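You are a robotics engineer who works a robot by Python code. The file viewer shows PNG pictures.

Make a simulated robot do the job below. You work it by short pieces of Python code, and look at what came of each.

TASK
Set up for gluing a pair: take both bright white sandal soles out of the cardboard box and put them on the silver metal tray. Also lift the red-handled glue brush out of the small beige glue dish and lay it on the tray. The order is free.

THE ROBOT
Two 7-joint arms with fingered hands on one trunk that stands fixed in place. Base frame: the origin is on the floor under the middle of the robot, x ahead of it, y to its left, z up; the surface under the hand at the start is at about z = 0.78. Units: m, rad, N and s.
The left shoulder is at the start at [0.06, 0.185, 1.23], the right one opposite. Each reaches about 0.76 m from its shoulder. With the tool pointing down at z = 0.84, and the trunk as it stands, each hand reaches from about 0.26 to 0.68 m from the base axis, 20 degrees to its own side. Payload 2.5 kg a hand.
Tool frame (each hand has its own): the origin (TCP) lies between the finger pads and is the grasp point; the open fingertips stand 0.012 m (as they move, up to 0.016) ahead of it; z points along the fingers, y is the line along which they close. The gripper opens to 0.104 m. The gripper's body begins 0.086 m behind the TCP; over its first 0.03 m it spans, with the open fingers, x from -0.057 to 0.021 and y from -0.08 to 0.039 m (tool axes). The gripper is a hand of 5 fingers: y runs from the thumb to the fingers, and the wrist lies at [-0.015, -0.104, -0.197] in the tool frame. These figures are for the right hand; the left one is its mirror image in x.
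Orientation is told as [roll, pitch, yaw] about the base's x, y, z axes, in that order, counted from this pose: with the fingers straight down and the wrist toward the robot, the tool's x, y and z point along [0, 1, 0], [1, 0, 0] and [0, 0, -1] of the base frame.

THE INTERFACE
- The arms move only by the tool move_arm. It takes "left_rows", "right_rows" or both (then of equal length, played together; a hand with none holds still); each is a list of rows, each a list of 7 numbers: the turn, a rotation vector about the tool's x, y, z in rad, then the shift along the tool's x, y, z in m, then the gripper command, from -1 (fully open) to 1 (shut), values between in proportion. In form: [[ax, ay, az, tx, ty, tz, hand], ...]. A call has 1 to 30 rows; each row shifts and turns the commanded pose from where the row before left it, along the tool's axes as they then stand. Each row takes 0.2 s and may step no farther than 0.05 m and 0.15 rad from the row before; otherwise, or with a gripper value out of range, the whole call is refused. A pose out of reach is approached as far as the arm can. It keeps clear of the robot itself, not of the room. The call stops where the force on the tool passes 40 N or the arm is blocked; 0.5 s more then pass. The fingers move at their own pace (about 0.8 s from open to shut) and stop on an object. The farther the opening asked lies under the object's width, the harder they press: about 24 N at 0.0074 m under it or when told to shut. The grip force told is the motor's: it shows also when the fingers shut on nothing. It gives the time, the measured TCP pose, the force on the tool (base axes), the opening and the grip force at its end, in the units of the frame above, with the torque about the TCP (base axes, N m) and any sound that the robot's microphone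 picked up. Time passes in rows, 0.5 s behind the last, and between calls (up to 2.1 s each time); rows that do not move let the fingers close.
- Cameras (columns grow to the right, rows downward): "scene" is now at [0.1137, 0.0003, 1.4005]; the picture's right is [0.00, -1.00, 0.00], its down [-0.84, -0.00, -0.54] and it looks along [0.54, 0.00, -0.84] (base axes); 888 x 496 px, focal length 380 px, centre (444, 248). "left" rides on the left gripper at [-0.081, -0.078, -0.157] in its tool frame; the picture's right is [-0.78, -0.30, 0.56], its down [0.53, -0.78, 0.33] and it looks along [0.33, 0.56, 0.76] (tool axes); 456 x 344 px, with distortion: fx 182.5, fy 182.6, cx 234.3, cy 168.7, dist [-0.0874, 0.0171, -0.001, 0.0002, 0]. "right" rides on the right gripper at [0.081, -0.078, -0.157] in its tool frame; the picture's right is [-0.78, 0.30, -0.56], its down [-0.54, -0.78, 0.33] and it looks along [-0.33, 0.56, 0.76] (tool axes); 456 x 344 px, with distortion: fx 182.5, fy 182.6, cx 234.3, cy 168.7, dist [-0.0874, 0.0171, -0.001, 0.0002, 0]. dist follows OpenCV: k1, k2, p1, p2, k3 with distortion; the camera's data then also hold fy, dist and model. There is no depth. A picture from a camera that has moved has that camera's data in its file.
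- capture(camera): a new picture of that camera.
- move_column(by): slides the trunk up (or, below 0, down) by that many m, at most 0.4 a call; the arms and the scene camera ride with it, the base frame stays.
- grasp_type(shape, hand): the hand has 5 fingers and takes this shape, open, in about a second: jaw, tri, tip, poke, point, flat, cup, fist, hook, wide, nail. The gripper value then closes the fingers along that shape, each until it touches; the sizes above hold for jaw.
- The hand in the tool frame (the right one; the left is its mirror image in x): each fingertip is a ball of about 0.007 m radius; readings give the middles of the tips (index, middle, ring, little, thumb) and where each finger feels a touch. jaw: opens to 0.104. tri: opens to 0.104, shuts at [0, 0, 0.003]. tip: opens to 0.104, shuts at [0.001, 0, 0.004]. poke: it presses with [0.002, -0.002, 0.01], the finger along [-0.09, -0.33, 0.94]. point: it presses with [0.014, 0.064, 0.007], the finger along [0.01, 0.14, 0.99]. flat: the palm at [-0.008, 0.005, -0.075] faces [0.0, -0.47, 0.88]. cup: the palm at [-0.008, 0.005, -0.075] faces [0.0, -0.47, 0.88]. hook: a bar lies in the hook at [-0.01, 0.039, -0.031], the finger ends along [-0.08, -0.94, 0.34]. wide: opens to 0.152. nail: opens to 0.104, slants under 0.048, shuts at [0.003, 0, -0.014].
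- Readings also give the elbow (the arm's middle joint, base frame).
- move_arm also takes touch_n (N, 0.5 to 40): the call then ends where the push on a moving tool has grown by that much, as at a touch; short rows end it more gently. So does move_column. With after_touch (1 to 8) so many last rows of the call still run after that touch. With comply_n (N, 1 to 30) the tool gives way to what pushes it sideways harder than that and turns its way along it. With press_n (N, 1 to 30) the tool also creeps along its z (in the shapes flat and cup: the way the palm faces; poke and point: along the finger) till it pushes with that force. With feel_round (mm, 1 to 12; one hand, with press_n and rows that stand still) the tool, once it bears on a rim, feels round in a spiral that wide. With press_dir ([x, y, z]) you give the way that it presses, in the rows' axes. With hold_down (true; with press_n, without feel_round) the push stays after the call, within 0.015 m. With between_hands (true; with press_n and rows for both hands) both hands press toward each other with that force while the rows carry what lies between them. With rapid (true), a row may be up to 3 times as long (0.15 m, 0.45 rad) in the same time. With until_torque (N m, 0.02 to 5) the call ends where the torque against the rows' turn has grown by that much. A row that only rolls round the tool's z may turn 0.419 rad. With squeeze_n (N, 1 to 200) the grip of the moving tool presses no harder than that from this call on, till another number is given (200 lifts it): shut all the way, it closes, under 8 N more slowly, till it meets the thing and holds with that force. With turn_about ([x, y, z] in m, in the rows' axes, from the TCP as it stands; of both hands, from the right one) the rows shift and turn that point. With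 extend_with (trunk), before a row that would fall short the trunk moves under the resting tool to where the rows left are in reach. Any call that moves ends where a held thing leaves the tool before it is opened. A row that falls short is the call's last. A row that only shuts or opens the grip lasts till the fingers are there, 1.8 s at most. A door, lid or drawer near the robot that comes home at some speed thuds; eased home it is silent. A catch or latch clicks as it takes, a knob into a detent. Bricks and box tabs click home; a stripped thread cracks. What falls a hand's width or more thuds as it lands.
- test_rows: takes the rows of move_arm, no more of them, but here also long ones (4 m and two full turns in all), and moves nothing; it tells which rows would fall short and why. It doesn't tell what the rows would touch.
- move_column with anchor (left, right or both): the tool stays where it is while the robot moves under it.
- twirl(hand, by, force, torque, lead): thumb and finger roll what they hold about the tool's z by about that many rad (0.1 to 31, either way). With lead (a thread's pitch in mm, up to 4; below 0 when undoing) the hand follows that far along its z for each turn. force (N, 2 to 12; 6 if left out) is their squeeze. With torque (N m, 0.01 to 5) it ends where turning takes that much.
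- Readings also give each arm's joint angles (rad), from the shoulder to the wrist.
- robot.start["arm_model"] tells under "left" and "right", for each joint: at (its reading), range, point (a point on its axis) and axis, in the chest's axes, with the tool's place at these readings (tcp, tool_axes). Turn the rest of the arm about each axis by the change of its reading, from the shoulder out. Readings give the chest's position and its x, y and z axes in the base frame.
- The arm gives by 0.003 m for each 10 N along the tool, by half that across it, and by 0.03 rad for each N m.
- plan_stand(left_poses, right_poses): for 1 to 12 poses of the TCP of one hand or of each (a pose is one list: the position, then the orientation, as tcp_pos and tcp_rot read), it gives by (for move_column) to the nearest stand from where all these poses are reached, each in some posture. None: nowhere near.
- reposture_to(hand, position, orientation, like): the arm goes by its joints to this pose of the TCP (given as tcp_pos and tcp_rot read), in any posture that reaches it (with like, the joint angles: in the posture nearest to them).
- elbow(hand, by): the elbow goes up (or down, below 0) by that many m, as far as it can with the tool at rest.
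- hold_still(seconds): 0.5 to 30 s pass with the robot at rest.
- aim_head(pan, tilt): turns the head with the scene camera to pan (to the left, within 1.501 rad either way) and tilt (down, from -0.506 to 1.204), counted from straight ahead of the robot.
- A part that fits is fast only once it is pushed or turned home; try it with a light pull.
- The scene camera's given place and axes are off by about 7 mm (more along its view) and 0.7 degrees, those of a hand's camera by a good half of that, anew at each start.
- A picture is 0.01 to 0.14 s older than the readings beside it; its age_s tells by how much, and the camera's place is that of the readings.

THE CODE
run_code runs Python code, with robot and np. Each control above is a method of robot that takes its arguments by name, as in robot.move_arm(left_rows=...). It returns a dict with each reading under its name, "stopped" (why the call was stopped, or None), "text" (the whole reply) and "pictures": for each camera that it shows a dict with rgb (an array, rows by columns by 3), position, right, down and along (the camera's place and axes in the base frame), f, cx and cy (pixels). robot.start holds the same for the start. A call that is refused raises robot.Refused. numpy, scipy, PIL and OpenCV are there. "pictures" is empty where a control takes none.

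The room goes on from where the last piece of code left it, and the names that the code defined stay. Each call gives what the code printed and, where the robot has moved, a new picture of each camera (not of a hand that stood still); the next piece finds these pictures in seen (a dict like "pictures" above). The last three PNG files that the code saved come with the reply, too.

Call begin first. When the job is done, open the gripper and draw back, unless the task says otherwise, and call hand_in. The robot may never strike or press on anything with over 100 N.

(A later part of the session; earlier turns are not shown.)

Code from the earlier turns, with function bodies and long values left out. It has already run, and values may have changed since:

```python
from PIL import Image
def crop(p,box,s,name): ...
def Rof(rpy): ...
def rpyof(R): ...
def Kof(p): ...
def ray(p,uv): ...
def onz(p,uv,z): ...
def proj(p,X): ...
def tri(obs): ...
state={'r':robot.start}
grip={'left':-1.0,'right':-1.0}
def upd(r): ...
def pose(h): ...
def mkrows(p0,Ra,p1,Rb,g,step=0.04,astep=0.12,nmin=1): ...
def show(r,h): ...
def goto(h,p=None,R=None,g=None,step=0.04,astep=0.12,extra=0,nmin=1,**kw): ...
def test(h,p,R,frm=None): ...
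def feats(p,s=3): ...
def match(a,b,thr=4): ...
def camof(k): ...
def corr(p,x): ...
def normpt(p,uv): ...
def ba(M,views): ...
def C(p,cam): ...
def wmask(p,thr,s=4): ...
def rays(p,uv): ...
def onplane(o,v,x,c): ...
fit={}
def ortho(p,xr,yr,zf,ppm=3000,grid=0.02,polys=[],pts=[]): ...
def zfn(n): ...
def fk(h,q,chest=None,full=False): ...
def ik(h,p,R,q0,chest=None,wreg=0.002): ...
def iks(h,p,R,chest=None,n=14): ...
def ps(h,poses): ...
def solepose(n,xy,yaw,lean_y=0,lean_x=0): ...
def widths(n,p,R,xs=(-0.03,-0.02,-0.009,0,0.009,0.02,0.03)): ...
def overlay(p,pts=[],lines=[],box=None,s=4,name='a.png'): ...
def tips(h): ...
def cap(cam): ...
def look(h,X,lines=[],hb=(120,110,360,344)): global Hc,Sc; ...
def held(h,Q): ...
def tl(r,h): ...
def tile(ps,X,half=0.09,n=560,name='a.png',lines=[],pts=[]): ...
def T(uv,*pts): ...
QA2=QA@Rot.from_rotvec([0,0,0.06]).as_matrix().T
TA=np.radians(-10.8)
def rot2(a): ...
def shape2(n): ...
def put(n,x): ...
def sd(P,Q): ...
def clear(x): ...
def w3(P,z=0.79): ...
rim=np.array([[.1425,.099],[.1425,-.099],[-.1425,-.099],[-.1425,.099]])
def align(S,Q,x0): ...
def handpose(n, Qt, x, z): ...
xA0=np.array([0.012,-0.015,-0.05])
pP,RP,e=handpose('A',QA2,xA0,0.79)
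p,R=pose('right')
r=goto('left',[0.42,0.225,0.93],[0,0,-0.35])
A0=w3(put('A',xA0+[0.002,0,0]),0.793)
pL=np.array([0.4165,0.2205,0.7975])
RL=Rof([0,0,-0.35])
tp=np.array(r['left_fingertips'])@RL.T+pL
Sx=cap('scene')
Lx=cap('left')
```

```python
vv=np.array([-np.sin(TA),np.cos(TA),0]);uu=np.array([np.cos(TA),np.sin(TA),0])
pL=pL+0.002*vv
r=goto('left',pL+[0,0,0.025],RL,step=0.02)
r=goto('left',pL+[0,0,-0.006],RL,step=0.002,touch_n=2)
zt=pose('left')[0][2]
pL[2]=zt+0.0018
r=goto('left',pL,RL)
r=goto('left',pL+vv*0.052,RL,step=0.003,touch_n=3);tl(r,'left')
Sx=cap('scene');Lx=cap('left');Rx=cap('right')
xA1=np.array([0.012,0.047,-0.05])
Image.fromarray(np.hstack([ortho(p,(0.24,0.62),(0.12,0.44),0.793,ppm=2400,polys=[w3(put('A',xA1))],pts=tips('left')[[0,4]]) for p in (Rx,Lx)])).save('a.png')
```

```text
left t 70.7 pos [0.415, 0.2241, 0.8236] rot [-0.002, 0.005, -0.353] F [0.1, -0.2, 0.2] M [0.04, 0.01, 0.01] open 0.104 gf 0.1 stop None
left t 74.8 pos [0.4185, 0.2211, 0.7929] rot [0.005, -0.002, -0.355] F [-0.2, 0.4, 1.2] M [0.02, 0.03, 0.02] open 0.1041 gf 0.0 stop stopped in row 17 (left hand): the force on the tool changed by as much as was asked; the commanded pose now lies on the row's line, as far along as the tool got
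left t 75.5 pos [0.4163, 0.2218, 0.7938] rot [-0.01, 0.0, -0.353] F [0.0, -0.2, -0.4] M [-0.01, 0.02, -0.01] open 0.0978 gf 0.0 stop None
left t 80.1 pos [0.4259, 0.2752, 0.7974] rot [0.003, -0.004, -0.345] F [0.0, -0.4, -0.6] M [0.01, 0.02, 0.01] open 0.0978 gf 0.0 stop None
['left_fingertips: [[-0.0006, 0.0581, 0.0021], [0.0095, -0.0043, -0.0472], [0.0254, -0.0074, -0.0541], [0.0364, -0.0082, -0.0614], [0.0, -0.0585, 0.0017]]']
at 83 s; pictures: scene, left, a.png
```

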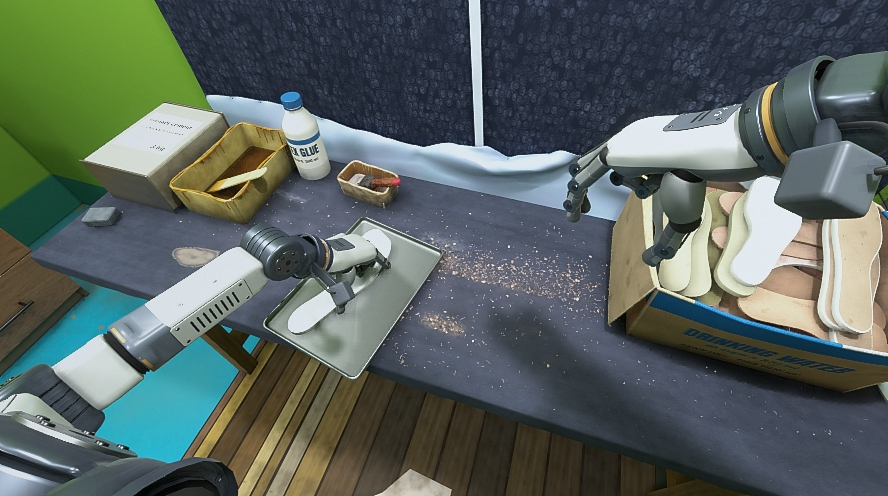

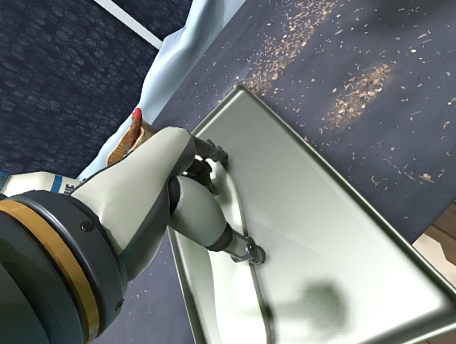

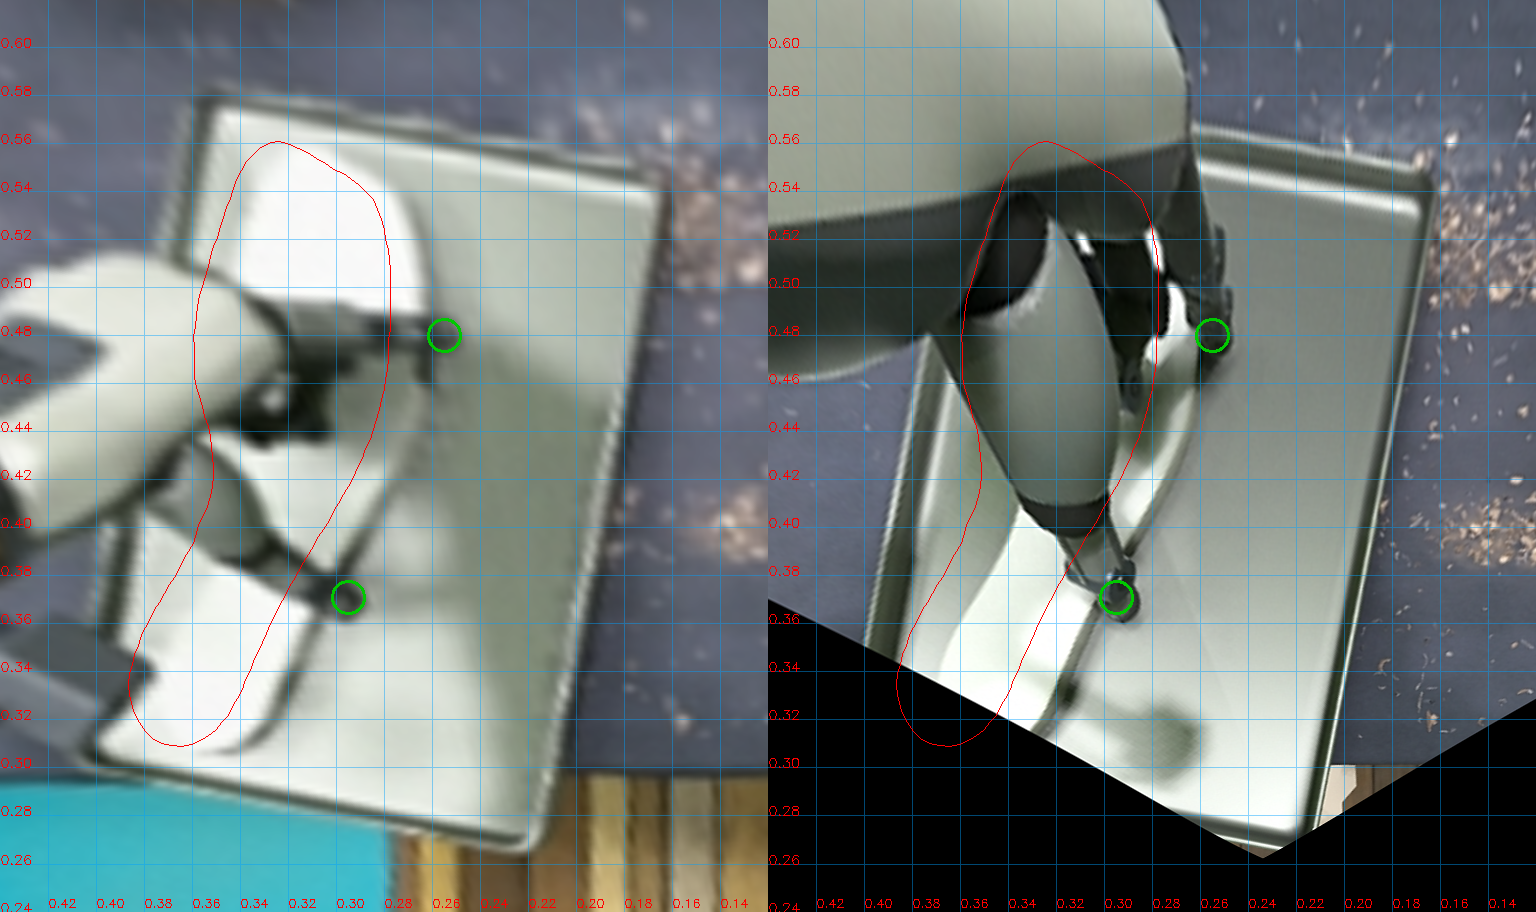

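```python
p,R=pose('left');p[2]=0.796
r=goto('left',p+vv*0.018,Rof([0,0,-0.36]),step=0.002,touch_n=2.5)
p,R=pose('left')
r=goto('left',p-vv*0.008+[0,0,0.004],step=0.004)
r=goto('left',p-vv*0.008+[0,0,0.06],step=0.02)
r=goto('left',[0.46,0.46,1.0],[0,0,-0.2])
Sx=cap('scene');Lx=cap('left');Rx=cap('right')
Image.fromarray(np.hstack([ortho(p,(0.24,0.62),(0.12,0.44),0.793,ppm=2400,polys=[w3(put('A',xA1))]) for p in (Sx,Lx)])).save('a.png')
```

```text
left t 87.0 pos [0.4284, 0.2919, 0.7955] rot [-0.003, 0.004, -0.362] F [0.4, -0.8, 0.5] M [-0.02, 0.0, -0.03] open 0.0978 gf 0.1 stop None
left t 88.4 pos [0.4292, 0.2844, 0.7979] rot [-0.003, 0.004, -0.362] F [-0.4, -0.5, -0.7] M [0.01, -0.01, 0.0] open 0.0978 gf 0.0 stop None
left t 89.8 pos [0.4243, 0.2835, 0.8574] rot [-0.001, 0.004, -0.362] F [-0.2, -0.5, 0.2] M [-0.03, 0.03, 0.0] open 0.0978 gf 0.1 stop None
left t 92.0 pos [0.4615, 0.4592, 0.9995] rot [-0.004, -0.003, -0.201] F [-0.3, 0.7, 0.1] M [0.03, -0.01, 0.01] open 0.0978 gf 0.0 stop None
at 95 s; pictures: scene, left, a.png
```

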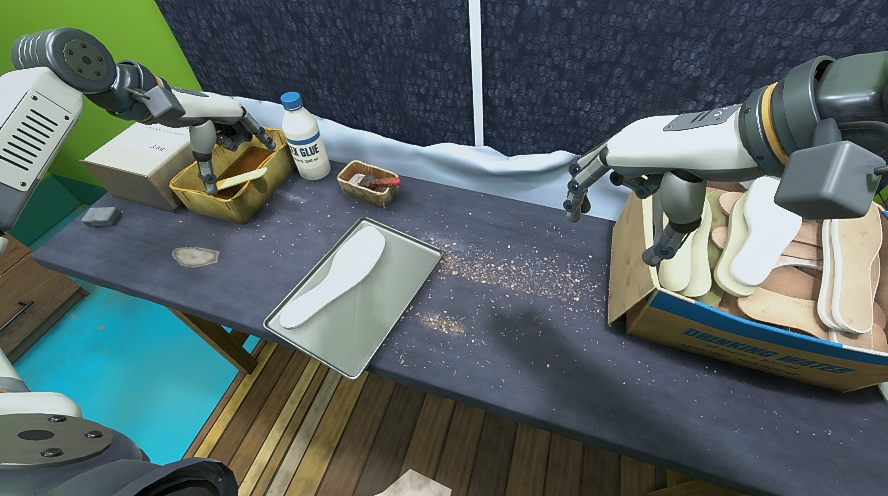

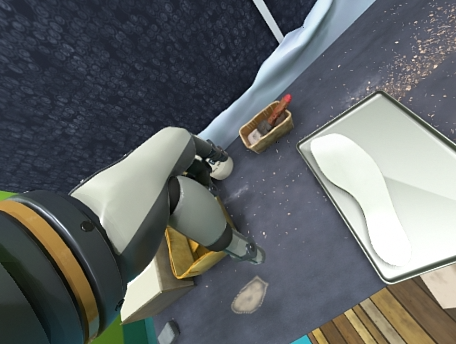

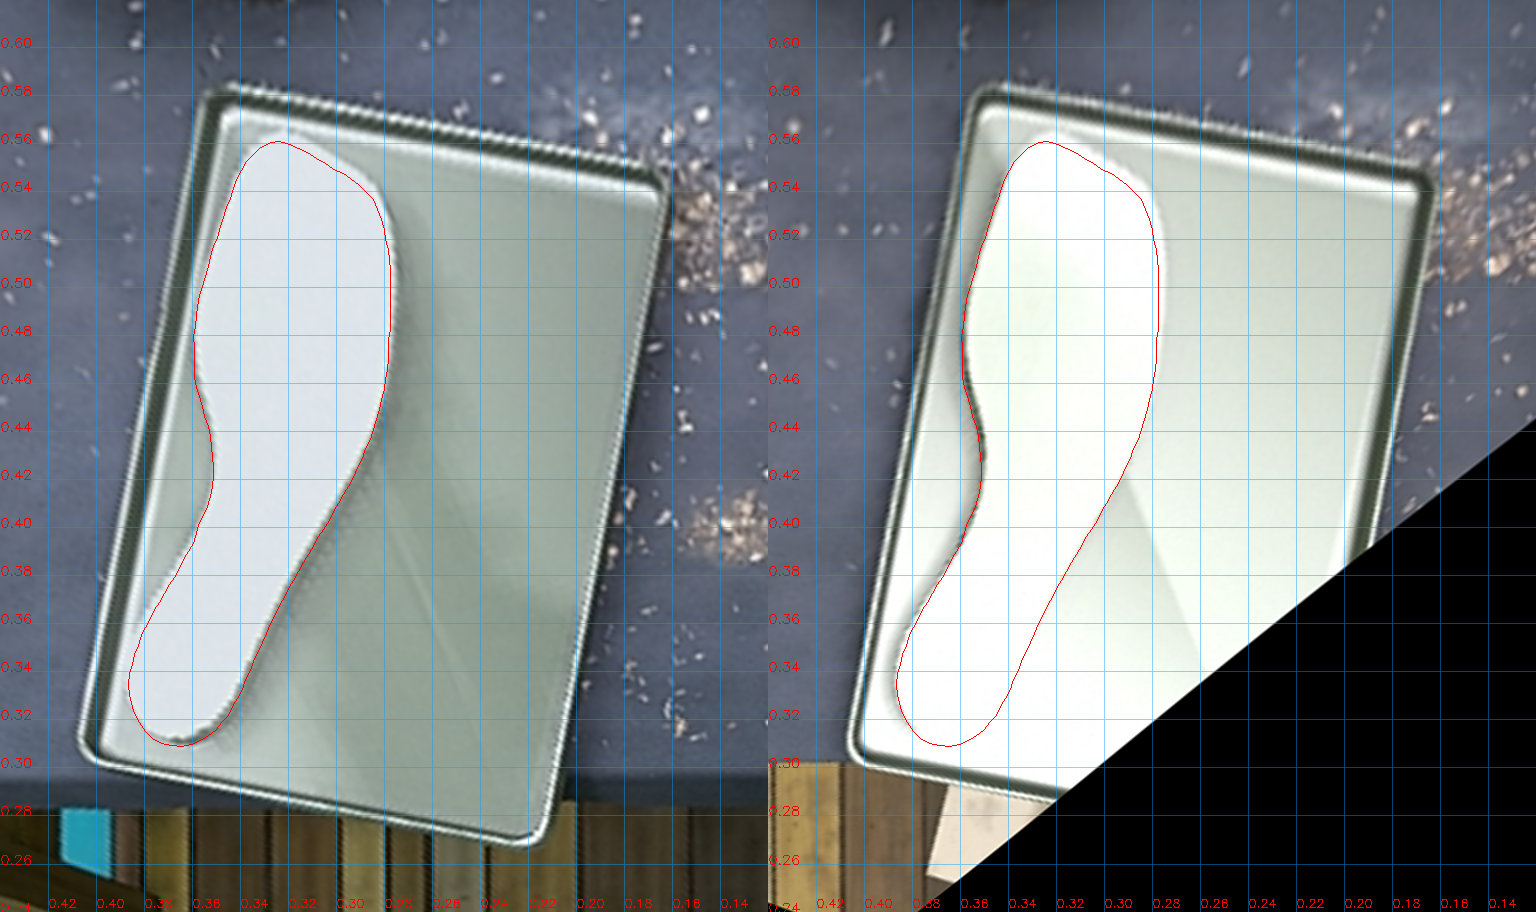

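```python
L3=Lx;S8=Sx
r=goto('left',[0.42,0.48,1.13],[0,0,-0.3])
r=upd(robot.aim_head(pan=-0.3,tilt=0.9))
r=goto('right',[0.53,-0.27,1.06],[0,-0.15,1.05],g=-0.22);print(r['right_joint angles'])
Sx=cap('scene');Rx=cap('right')
Image.fromarray(np.hstack([ortho(p,(0.47,0.78),(-0.44,-0.2),zfn('B'),ppm=3000,polys=[fit['B'][2]['R3']]) for p in (Sx,Rx)])).save('a.png')
```

```text
left t 97.8 pos [0.4189, 0.4802, 1.1302] rot [0.005, -0.001, -0.297] F [-0.3, 0.0, -0.1] M [0.01, 0.02, 0.04] open 0.0978 gf 0.0 stop None
right t 102.1 pos [0.5314, -0.2703, 1.0585] rot [0.003, -0.152, 1.057] F [0.2, -0.6, 1.2] M [-0.02, 0.0, 0.02] open 0.0626 gf 0.1 stop None
[1.396, 0.972, -1.096, 1.124, 1.979, -1.347, -0.949]
at 104 s; pictures: scene, right, left, a.png
```

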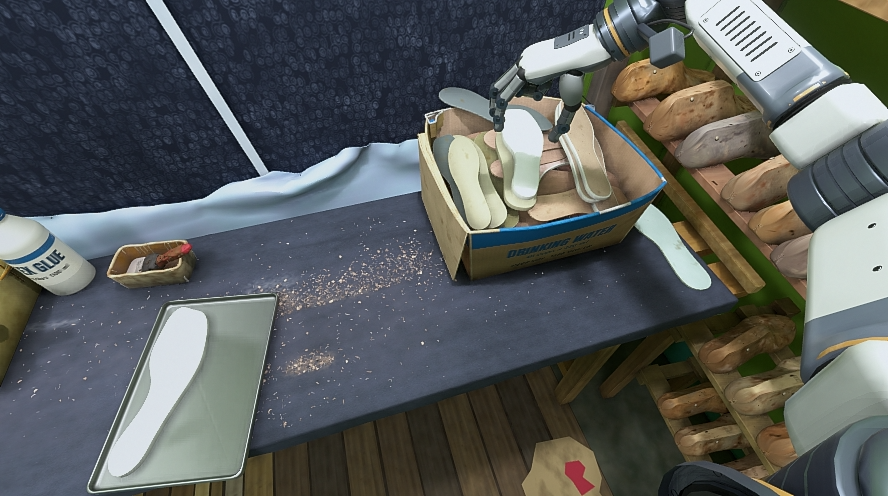

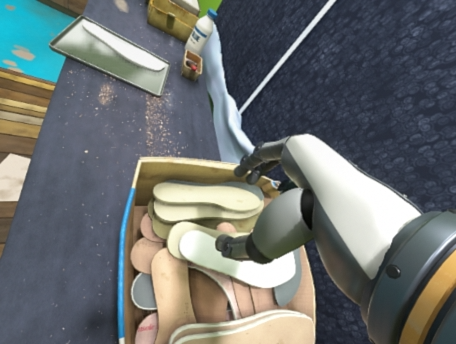

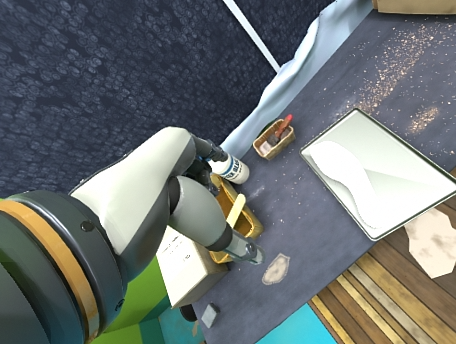

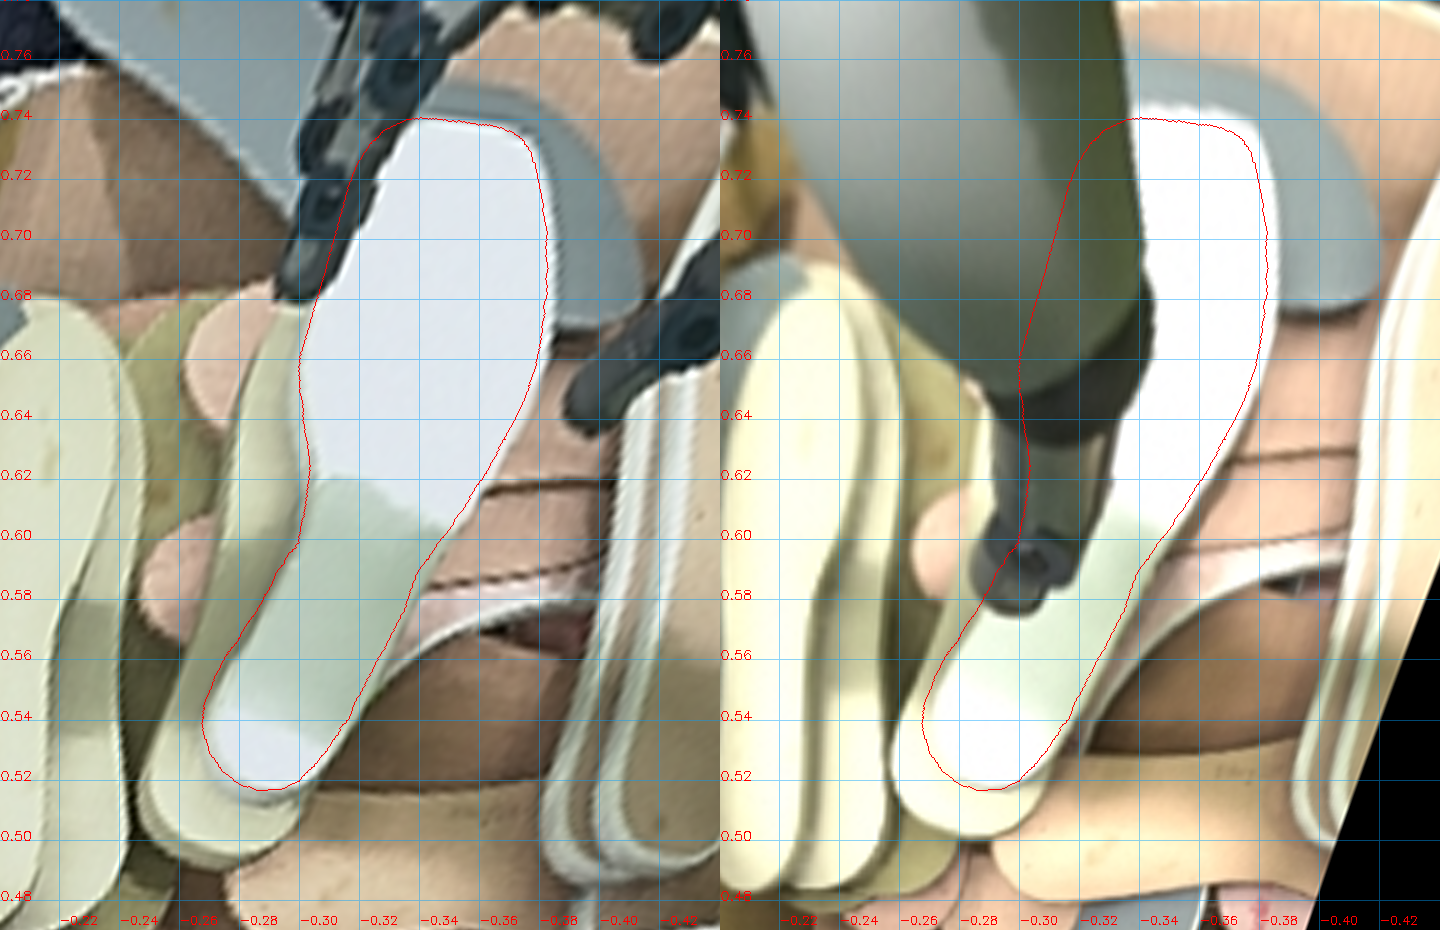

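```python
QBw=fit['B'][2]['R3']+[0,-0.0022,0]
def widthsQ(Qw,p,R,xs=(-0.02,-0.009,0,0.009,0.02)):
    Q=(Qw-p)@R
    for x in xs:
        s=Q[np.abs(Q[:,0]-x)<0.001]; print(x,round(np.median(s[s[:,1]<0,1]),4),round(np.median(s[s[:,1]>0,1]),4))
pB,RB=solepose('B',(0.584,-0.3165),1.06);widthsQ(QBw,pB,RB)
q0=np.array(state['r']['right_joint angles'])
for ly in (0,-0.08,-0.15):
  for lx in (0,-0.05,0.05):
    p,R=solepose('B',(0.584,-0.3165),1.06,ly,lx)
    for ch in (1.2,1.15):
        q,e=ik('right',p,R,q0,[0,0,ch]);print(ly,lx,ch,q.round(2),round(e,4),fk('right',q,[0,0,ch],True)[2][5])
```

```text
-0.02 -0.0196 0.0257
-0.009 -0.0205 0.0217
0 -0.0217 0.0216
0.009 -0.0221 0.0216
0.02 -0.0223 0.0214
0 0 1.2 [ 1.35  0.58 -1.1   0.23  1.98 -1.36 -1.58] 0.0008 [ 0.5238 -0.4314  1.1214]
0 0 1.15 [ 1.41  0.67 -1.11  0.41  1.95 -1.39 -1.43] 0.0002 [ 0.5246 -0.4319  1.1213]
0 -0.05 1.2 [ 1.33  0.58 -1.07  0.2   2.01 -1.37 -1.63] 0.0014 [ 0.5189 -0.4388  1.1148]
0 -0.05 1.15 [ 1.39  0.68 -1.08  0.4   1.99 -1.4  -1.46] 0.0002 [ 0.5204 -0.4398  1.1146]
0 0.05 1.2 [ 1.36  0.58 -1.13  0.26  1.94 -1.35 -1.53] 0.0005 [ 0.5284 -0.4234  1.1276]
0 0.05 1.15 [ 1.43  0.66 -1.14  0.42  1.92 -1.39 -1.4 ] 0.0002 [ 0.5289 -0.4237  1.1275]
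-0.08 0 1.2 [ 1.24  0.76 -1.09  0.63  1.97 -1.2  -1.44] 0.0001 [ 0.511  -0.4242  1.121 ]
-0.08 0 1.15 [ 1.33  0.8  -1.1   0.7   1.95 -1.26 -1.34] 0.0001 [ 0.511  -0.4242  1.121 ]
-0.08 -0.05 1.2 [ 1.22  0.76 -1.05  0.6   2.01 -1.21 -1.49] 0.0001 [ 0.507  -0.4322  1.1144]
-0.08 -0.05 1.15 [ 1.31  0.81 -1.07  0.69  1.99 -1.26 -1.38] 0.0001 [ 0.507  -0.4322  1.1143]
-0.08 0.05 1.2 [ 1.26  0.75 -1.12  0.64  1.93 -1.2  -1.4 ] 0.0001 [ 0.5151 -0.4159  1.1273]
-0.08 0.05 1.15 [ 1.36  0.79 -1.13  0.71  1.9  -1.27 -1.3 ] 0.0001 [ 0.5151 -0.4159  1.1273]
-0.15 0 1.2 [ 1.19  0.84 -1.08  0.81  1.96 -1.1  -1.4 ] 0.0 [ 0.4991 -0.4173  1.1198]
-0.15 0 1.15 [ 1.29  0.88 -1.1   0.87  1.93 -1.17 -1.3 ] 0.0 [ 0.4991 -0.4173  1.1198]
-0.15 -0.05 1.2 [ 1.16  0.84 -1.05  0.79  2.01 -1.1  -1.45] 0.0 [ 0.4953 -0.4255  1.1131]
-0.15 -0.05 1.15 [ 1.26  0.89 -1.06  0.86  1.97 -1.16 -1.34] 0.0 [ 0.4953 -0.4255  1.1131]
-0.15 0.05 1.2 [ 1.21  0.84 -1.12  0.82  1.91 -1.1  -1.35] 0.0 [ 0.503  -0.4089  1.126 ]
-0.15 0.05 1.15 [ 1.32  0.87 -1.13  0.87  1.88 -1.17 -1.25] 0.0 [ 0.503 -0.409  1.126]
at 104 s; pictures: none, as the robot has not moved
```

```python
pB,RB=solepose('B',(0.584,-0.3165),1.06,-0.08)
r=goto('right',pB-RB[:,2]*0.05,RB,step=0.025)
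r=goto('right',pB-RB[:,2]*0.016,RB,step=0.008,touch_n=3)
look('right',pB,[QBw]);print(r['right_joint angles'])
```

```text
right t 107.3 pos [0.5734, -0.3191, 0.9893] rot [-0.132, -0.131, 1.056] F [0.5, -0.1, -0.1] M [-0.01, 0.02, -0.01] open 0.0626 gf 0.0 stop None
right t 109.7 pos [0.5815, -0.3146, 0.954] rot [-0.132, -0.131, 1.056] F [0.2, 0.4, -0.2] M [0.01, -0.01, -0.02] open 0.0626 gf 0.1 stop None
[1.265, 0.806, -1.117, 0.714, 1.977, -1.199, -1.375]
at 112 s; pictures: scene, right, a.png, b.png
```

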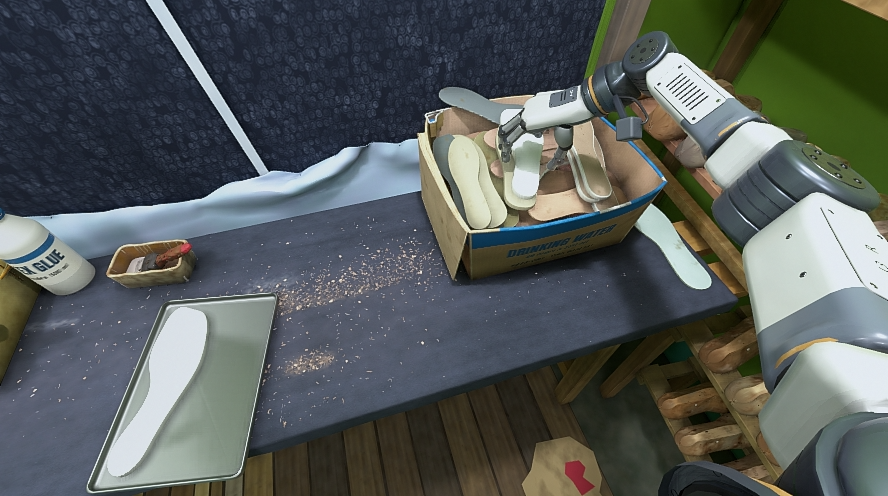

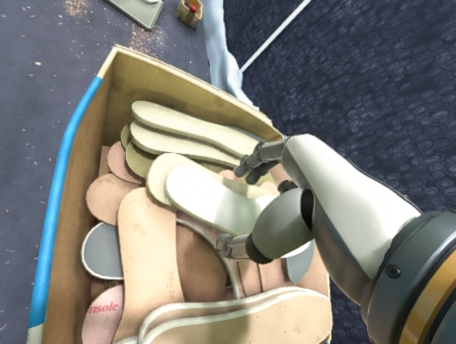

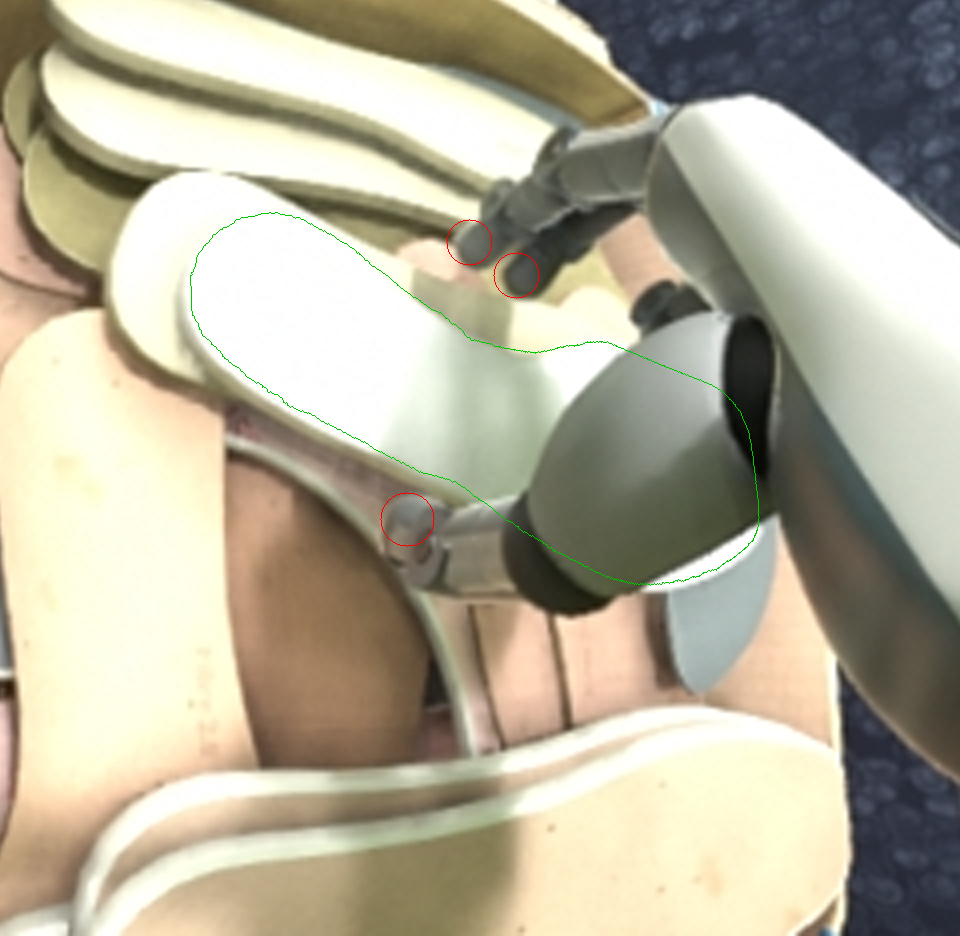

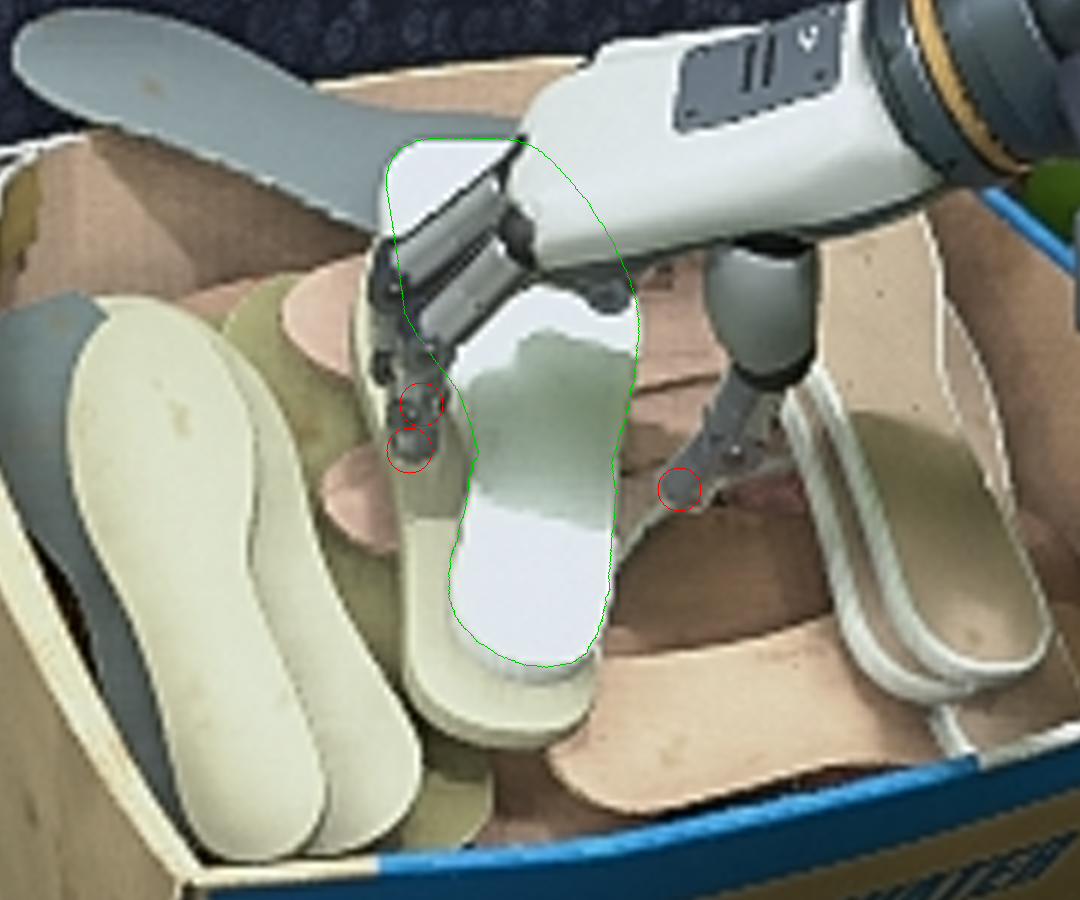

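```python
pB2=pB-RB[:,1]*0.001
r=goto('right',pB2-RB[:,2]*0.012,RB,g=-0.12,step=0.004,extra=1)
r=goto('right',pB2+RB[:,2]*0.001,RB,step=0.0012,touch_n=1.8);tl(r,'right')
print((pose('right')[0]-pB)@RB)
look('right',pB,[QBw])
```

```text
right t 114.6 pos [0.5821, -0.3189, 0.9512] rot [-0.132, -0.138, 1.064] F [-0.1, -0.2, 0.1] M [-0.02, 0.01, 0.0] open 0.0569 gf 0.1 stop None
right t 118.0 pos [0.5835, -0.3178, 0.9388] rot [-0.134, -0.131, 1.055] F [-0.5, -0.2, 1.6] M [-0.01, 0.01, 0.01] open 0.0573 gf 0.1 stop None
['right_fingertips: [[0.0087, 0.0365, 0.0033], [-0.0095, 0.0364, 0.0041], [-0.0254, -0.0067, -0.0542], [-0.0362, -0.0077, -0.0625], [-0.0001, -0.0378, 0.0034]]', 'right_touch: [[0.0141, 0.0371, 0.0122], -, -, -, -]']
[-0.0002 -0.0014  0.0002]
at 120 s; pictures: scene, right, a.png, b.png
```

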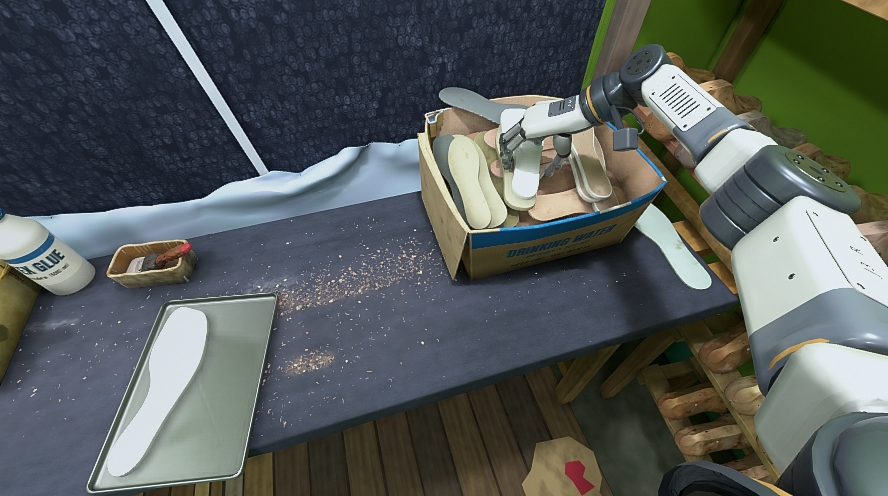

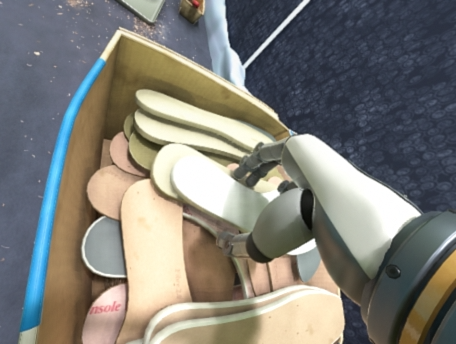

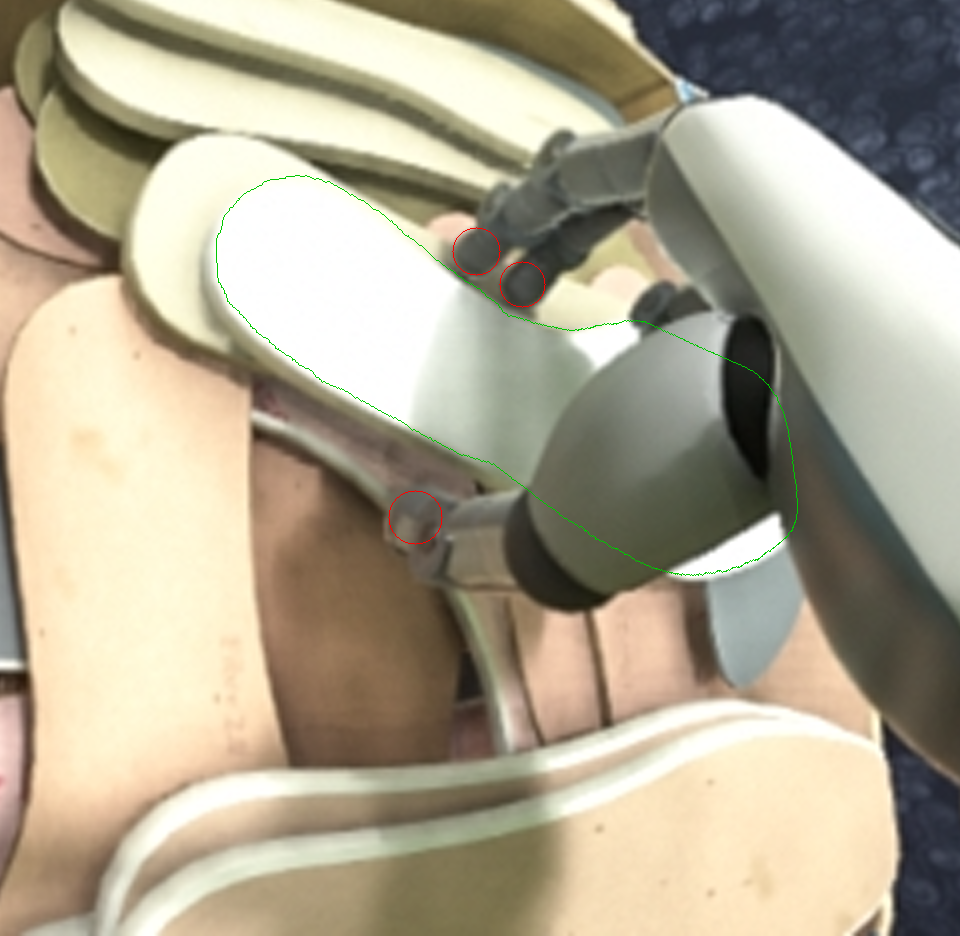

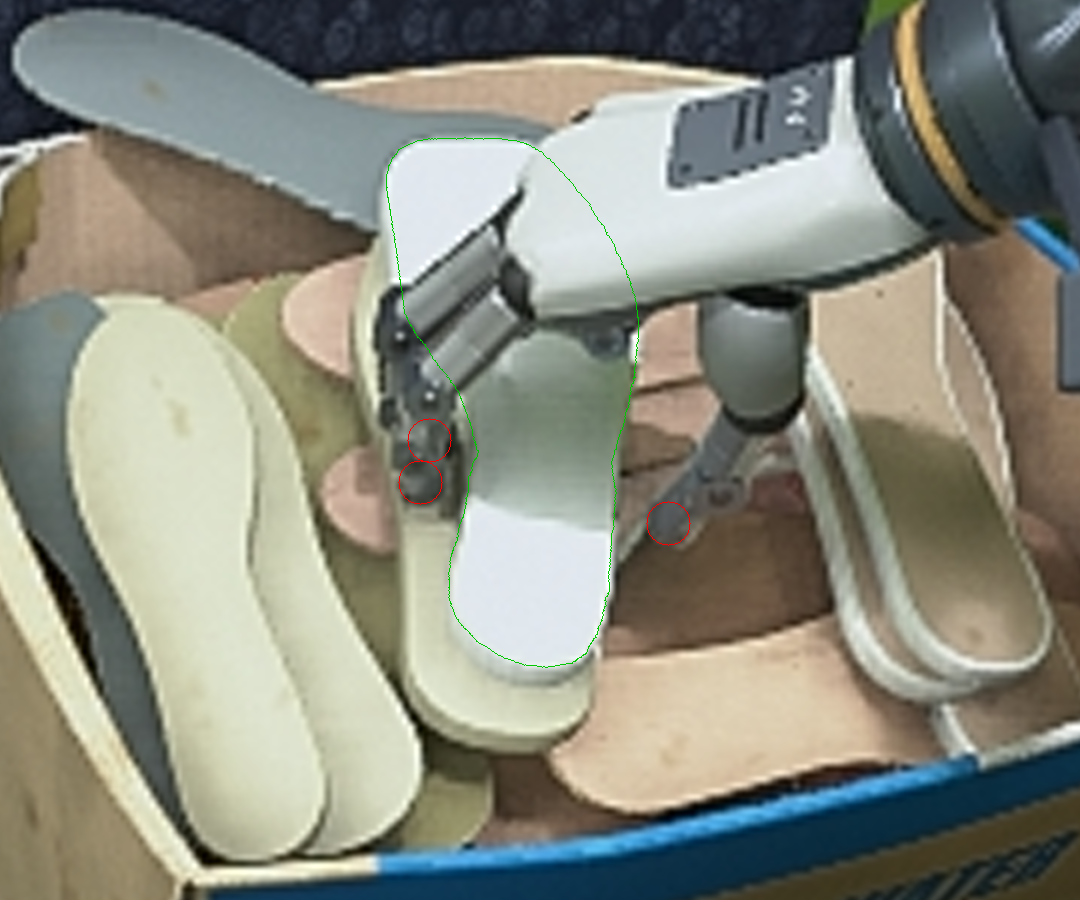

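```python
grip['right']=1.0
r=upd(robot.move_arm(right_rows=[[0,0,0,0,0.0005,-0.0008,-0.12]]+[[0,0,0,0,0,0,g] for g in (0.0,0.1,0.2,0.4,1,1,1)],squeeze_n=12));show(r,'right');tl(r,'right')
pg,Rg=pose('right')
QB=(QBw-pg)@Rg
r=goto('right',pg+[-0.004,0.0,0.02],step=0.004,extra=2);tl(r,'right')
look('right',pB,[held('right',QB)])
```

```text
right t 123.8 pos [0.5836, -0.3178, 0.939] rot [-0.134, -0.131, 1.055] F [-0.1, -0.3, 0.5] M [0.04, -0.01, -0.04] open 0.0415 gf 11.8 stop None
['right_fingertips: [[0.0092, 0.0277, 0.0042], [-0.0085, 0.0297, 0.0035], [-0.0252, -0.005, -0.0647], [-0.0368, -0.0054, -0.0704], [-0.0003, -0.0275, 0.0029]]', 'right_touch: [[0.0093, 0.0253, 0.0049], [-0.0103, 0.0248, 0.0048], -, -, [0.001, -0.0218, 0.0029]]']
right t 126.1 pos [0.58, -0.3191, 0.9598] rot [-0.132, -0.13, 1.055] F [0.1, 0.2, -0.4] M [0.0, -0.02, 0.0] open 0.0403 gf 12.3 stop None
['right_fingertips: [[0.0092, 0.0277, 0.0042], [-0.0081, 0.0291, 0.0041], [-0.0252, -0.005, -0.0647], [-0.0368, -0.0054, -0.0704], [0.0011, -0.0269, 0.0036]]', 'right_touch: [[0.0086, 0.0234, 0.0036], [-0.0102, 0.0251, 0.004], -, -, [0.0007, -0.022, 0.0039]]']
at 128 s; pictures: scene, right, a.png, b.png
```

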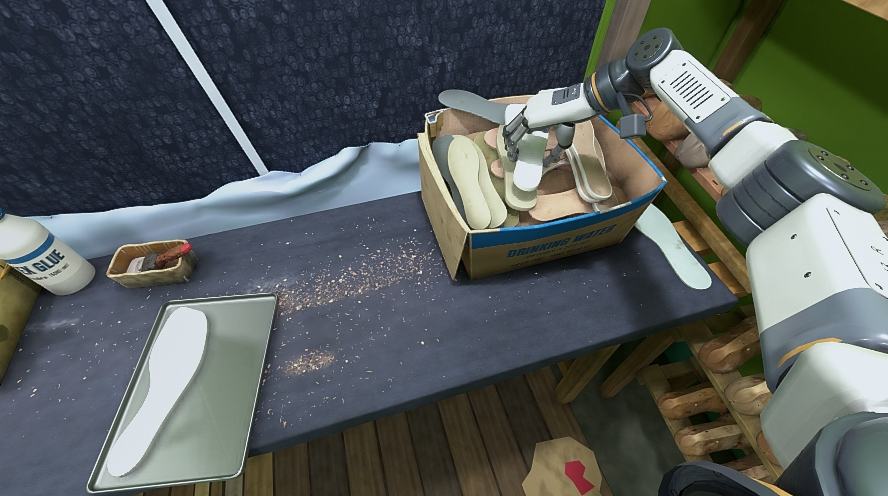

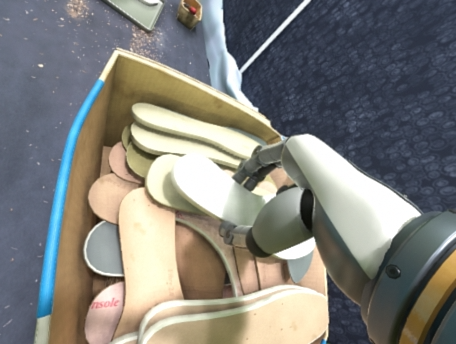

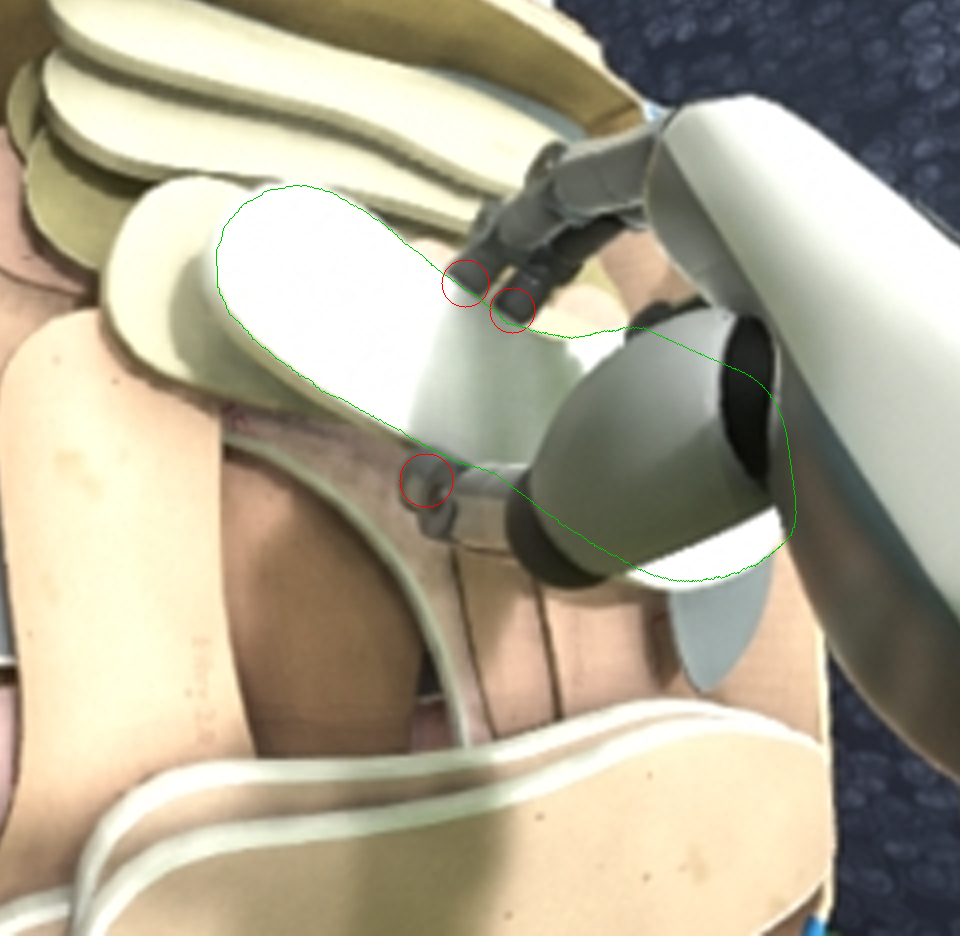

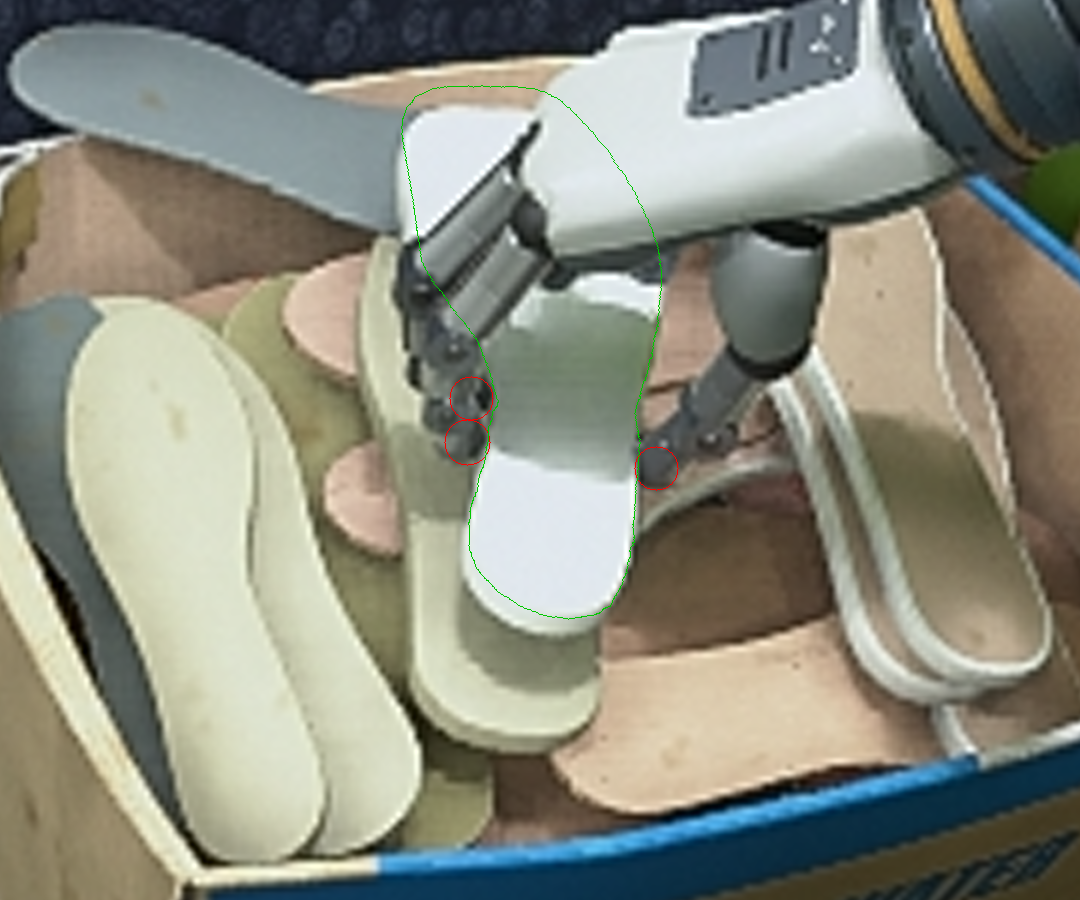

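```python
p,R=pose('right')
r=goto('right',p+[-0.03,0.01,0.07],step=0.008,extra=2);tl(r,'right')
look('right',pB+[0,0,0.05],[held('right',QB)])
```

```text
right t 132.7 pos [0.5496, -0.3092, 1.0301] rot [-0.134, -0.131, 1.055] F [-1.1, 0.0, -0.2] M [0.0, 0.04, 0.0] open 0.0406 gf 12.2 stop None
['right_fingertips: [[0.0088, 0.029, 0.0039], [-0.0081, 0.0291, 0.0041], [-0.0252, -0.005, -0.0647], [-0.0368, -0.0054, -0.0704], [0.0011, -0.0269, 0.0036]]', 'right_touch: [[0.0083, 0.0234, 0.0042], [-0.0101, 0.0246, 0.005], -, -, [0.0011, -0.0226, 0.0029]]']
at 135 s; pictures: scene, right, a.png, b.png
```

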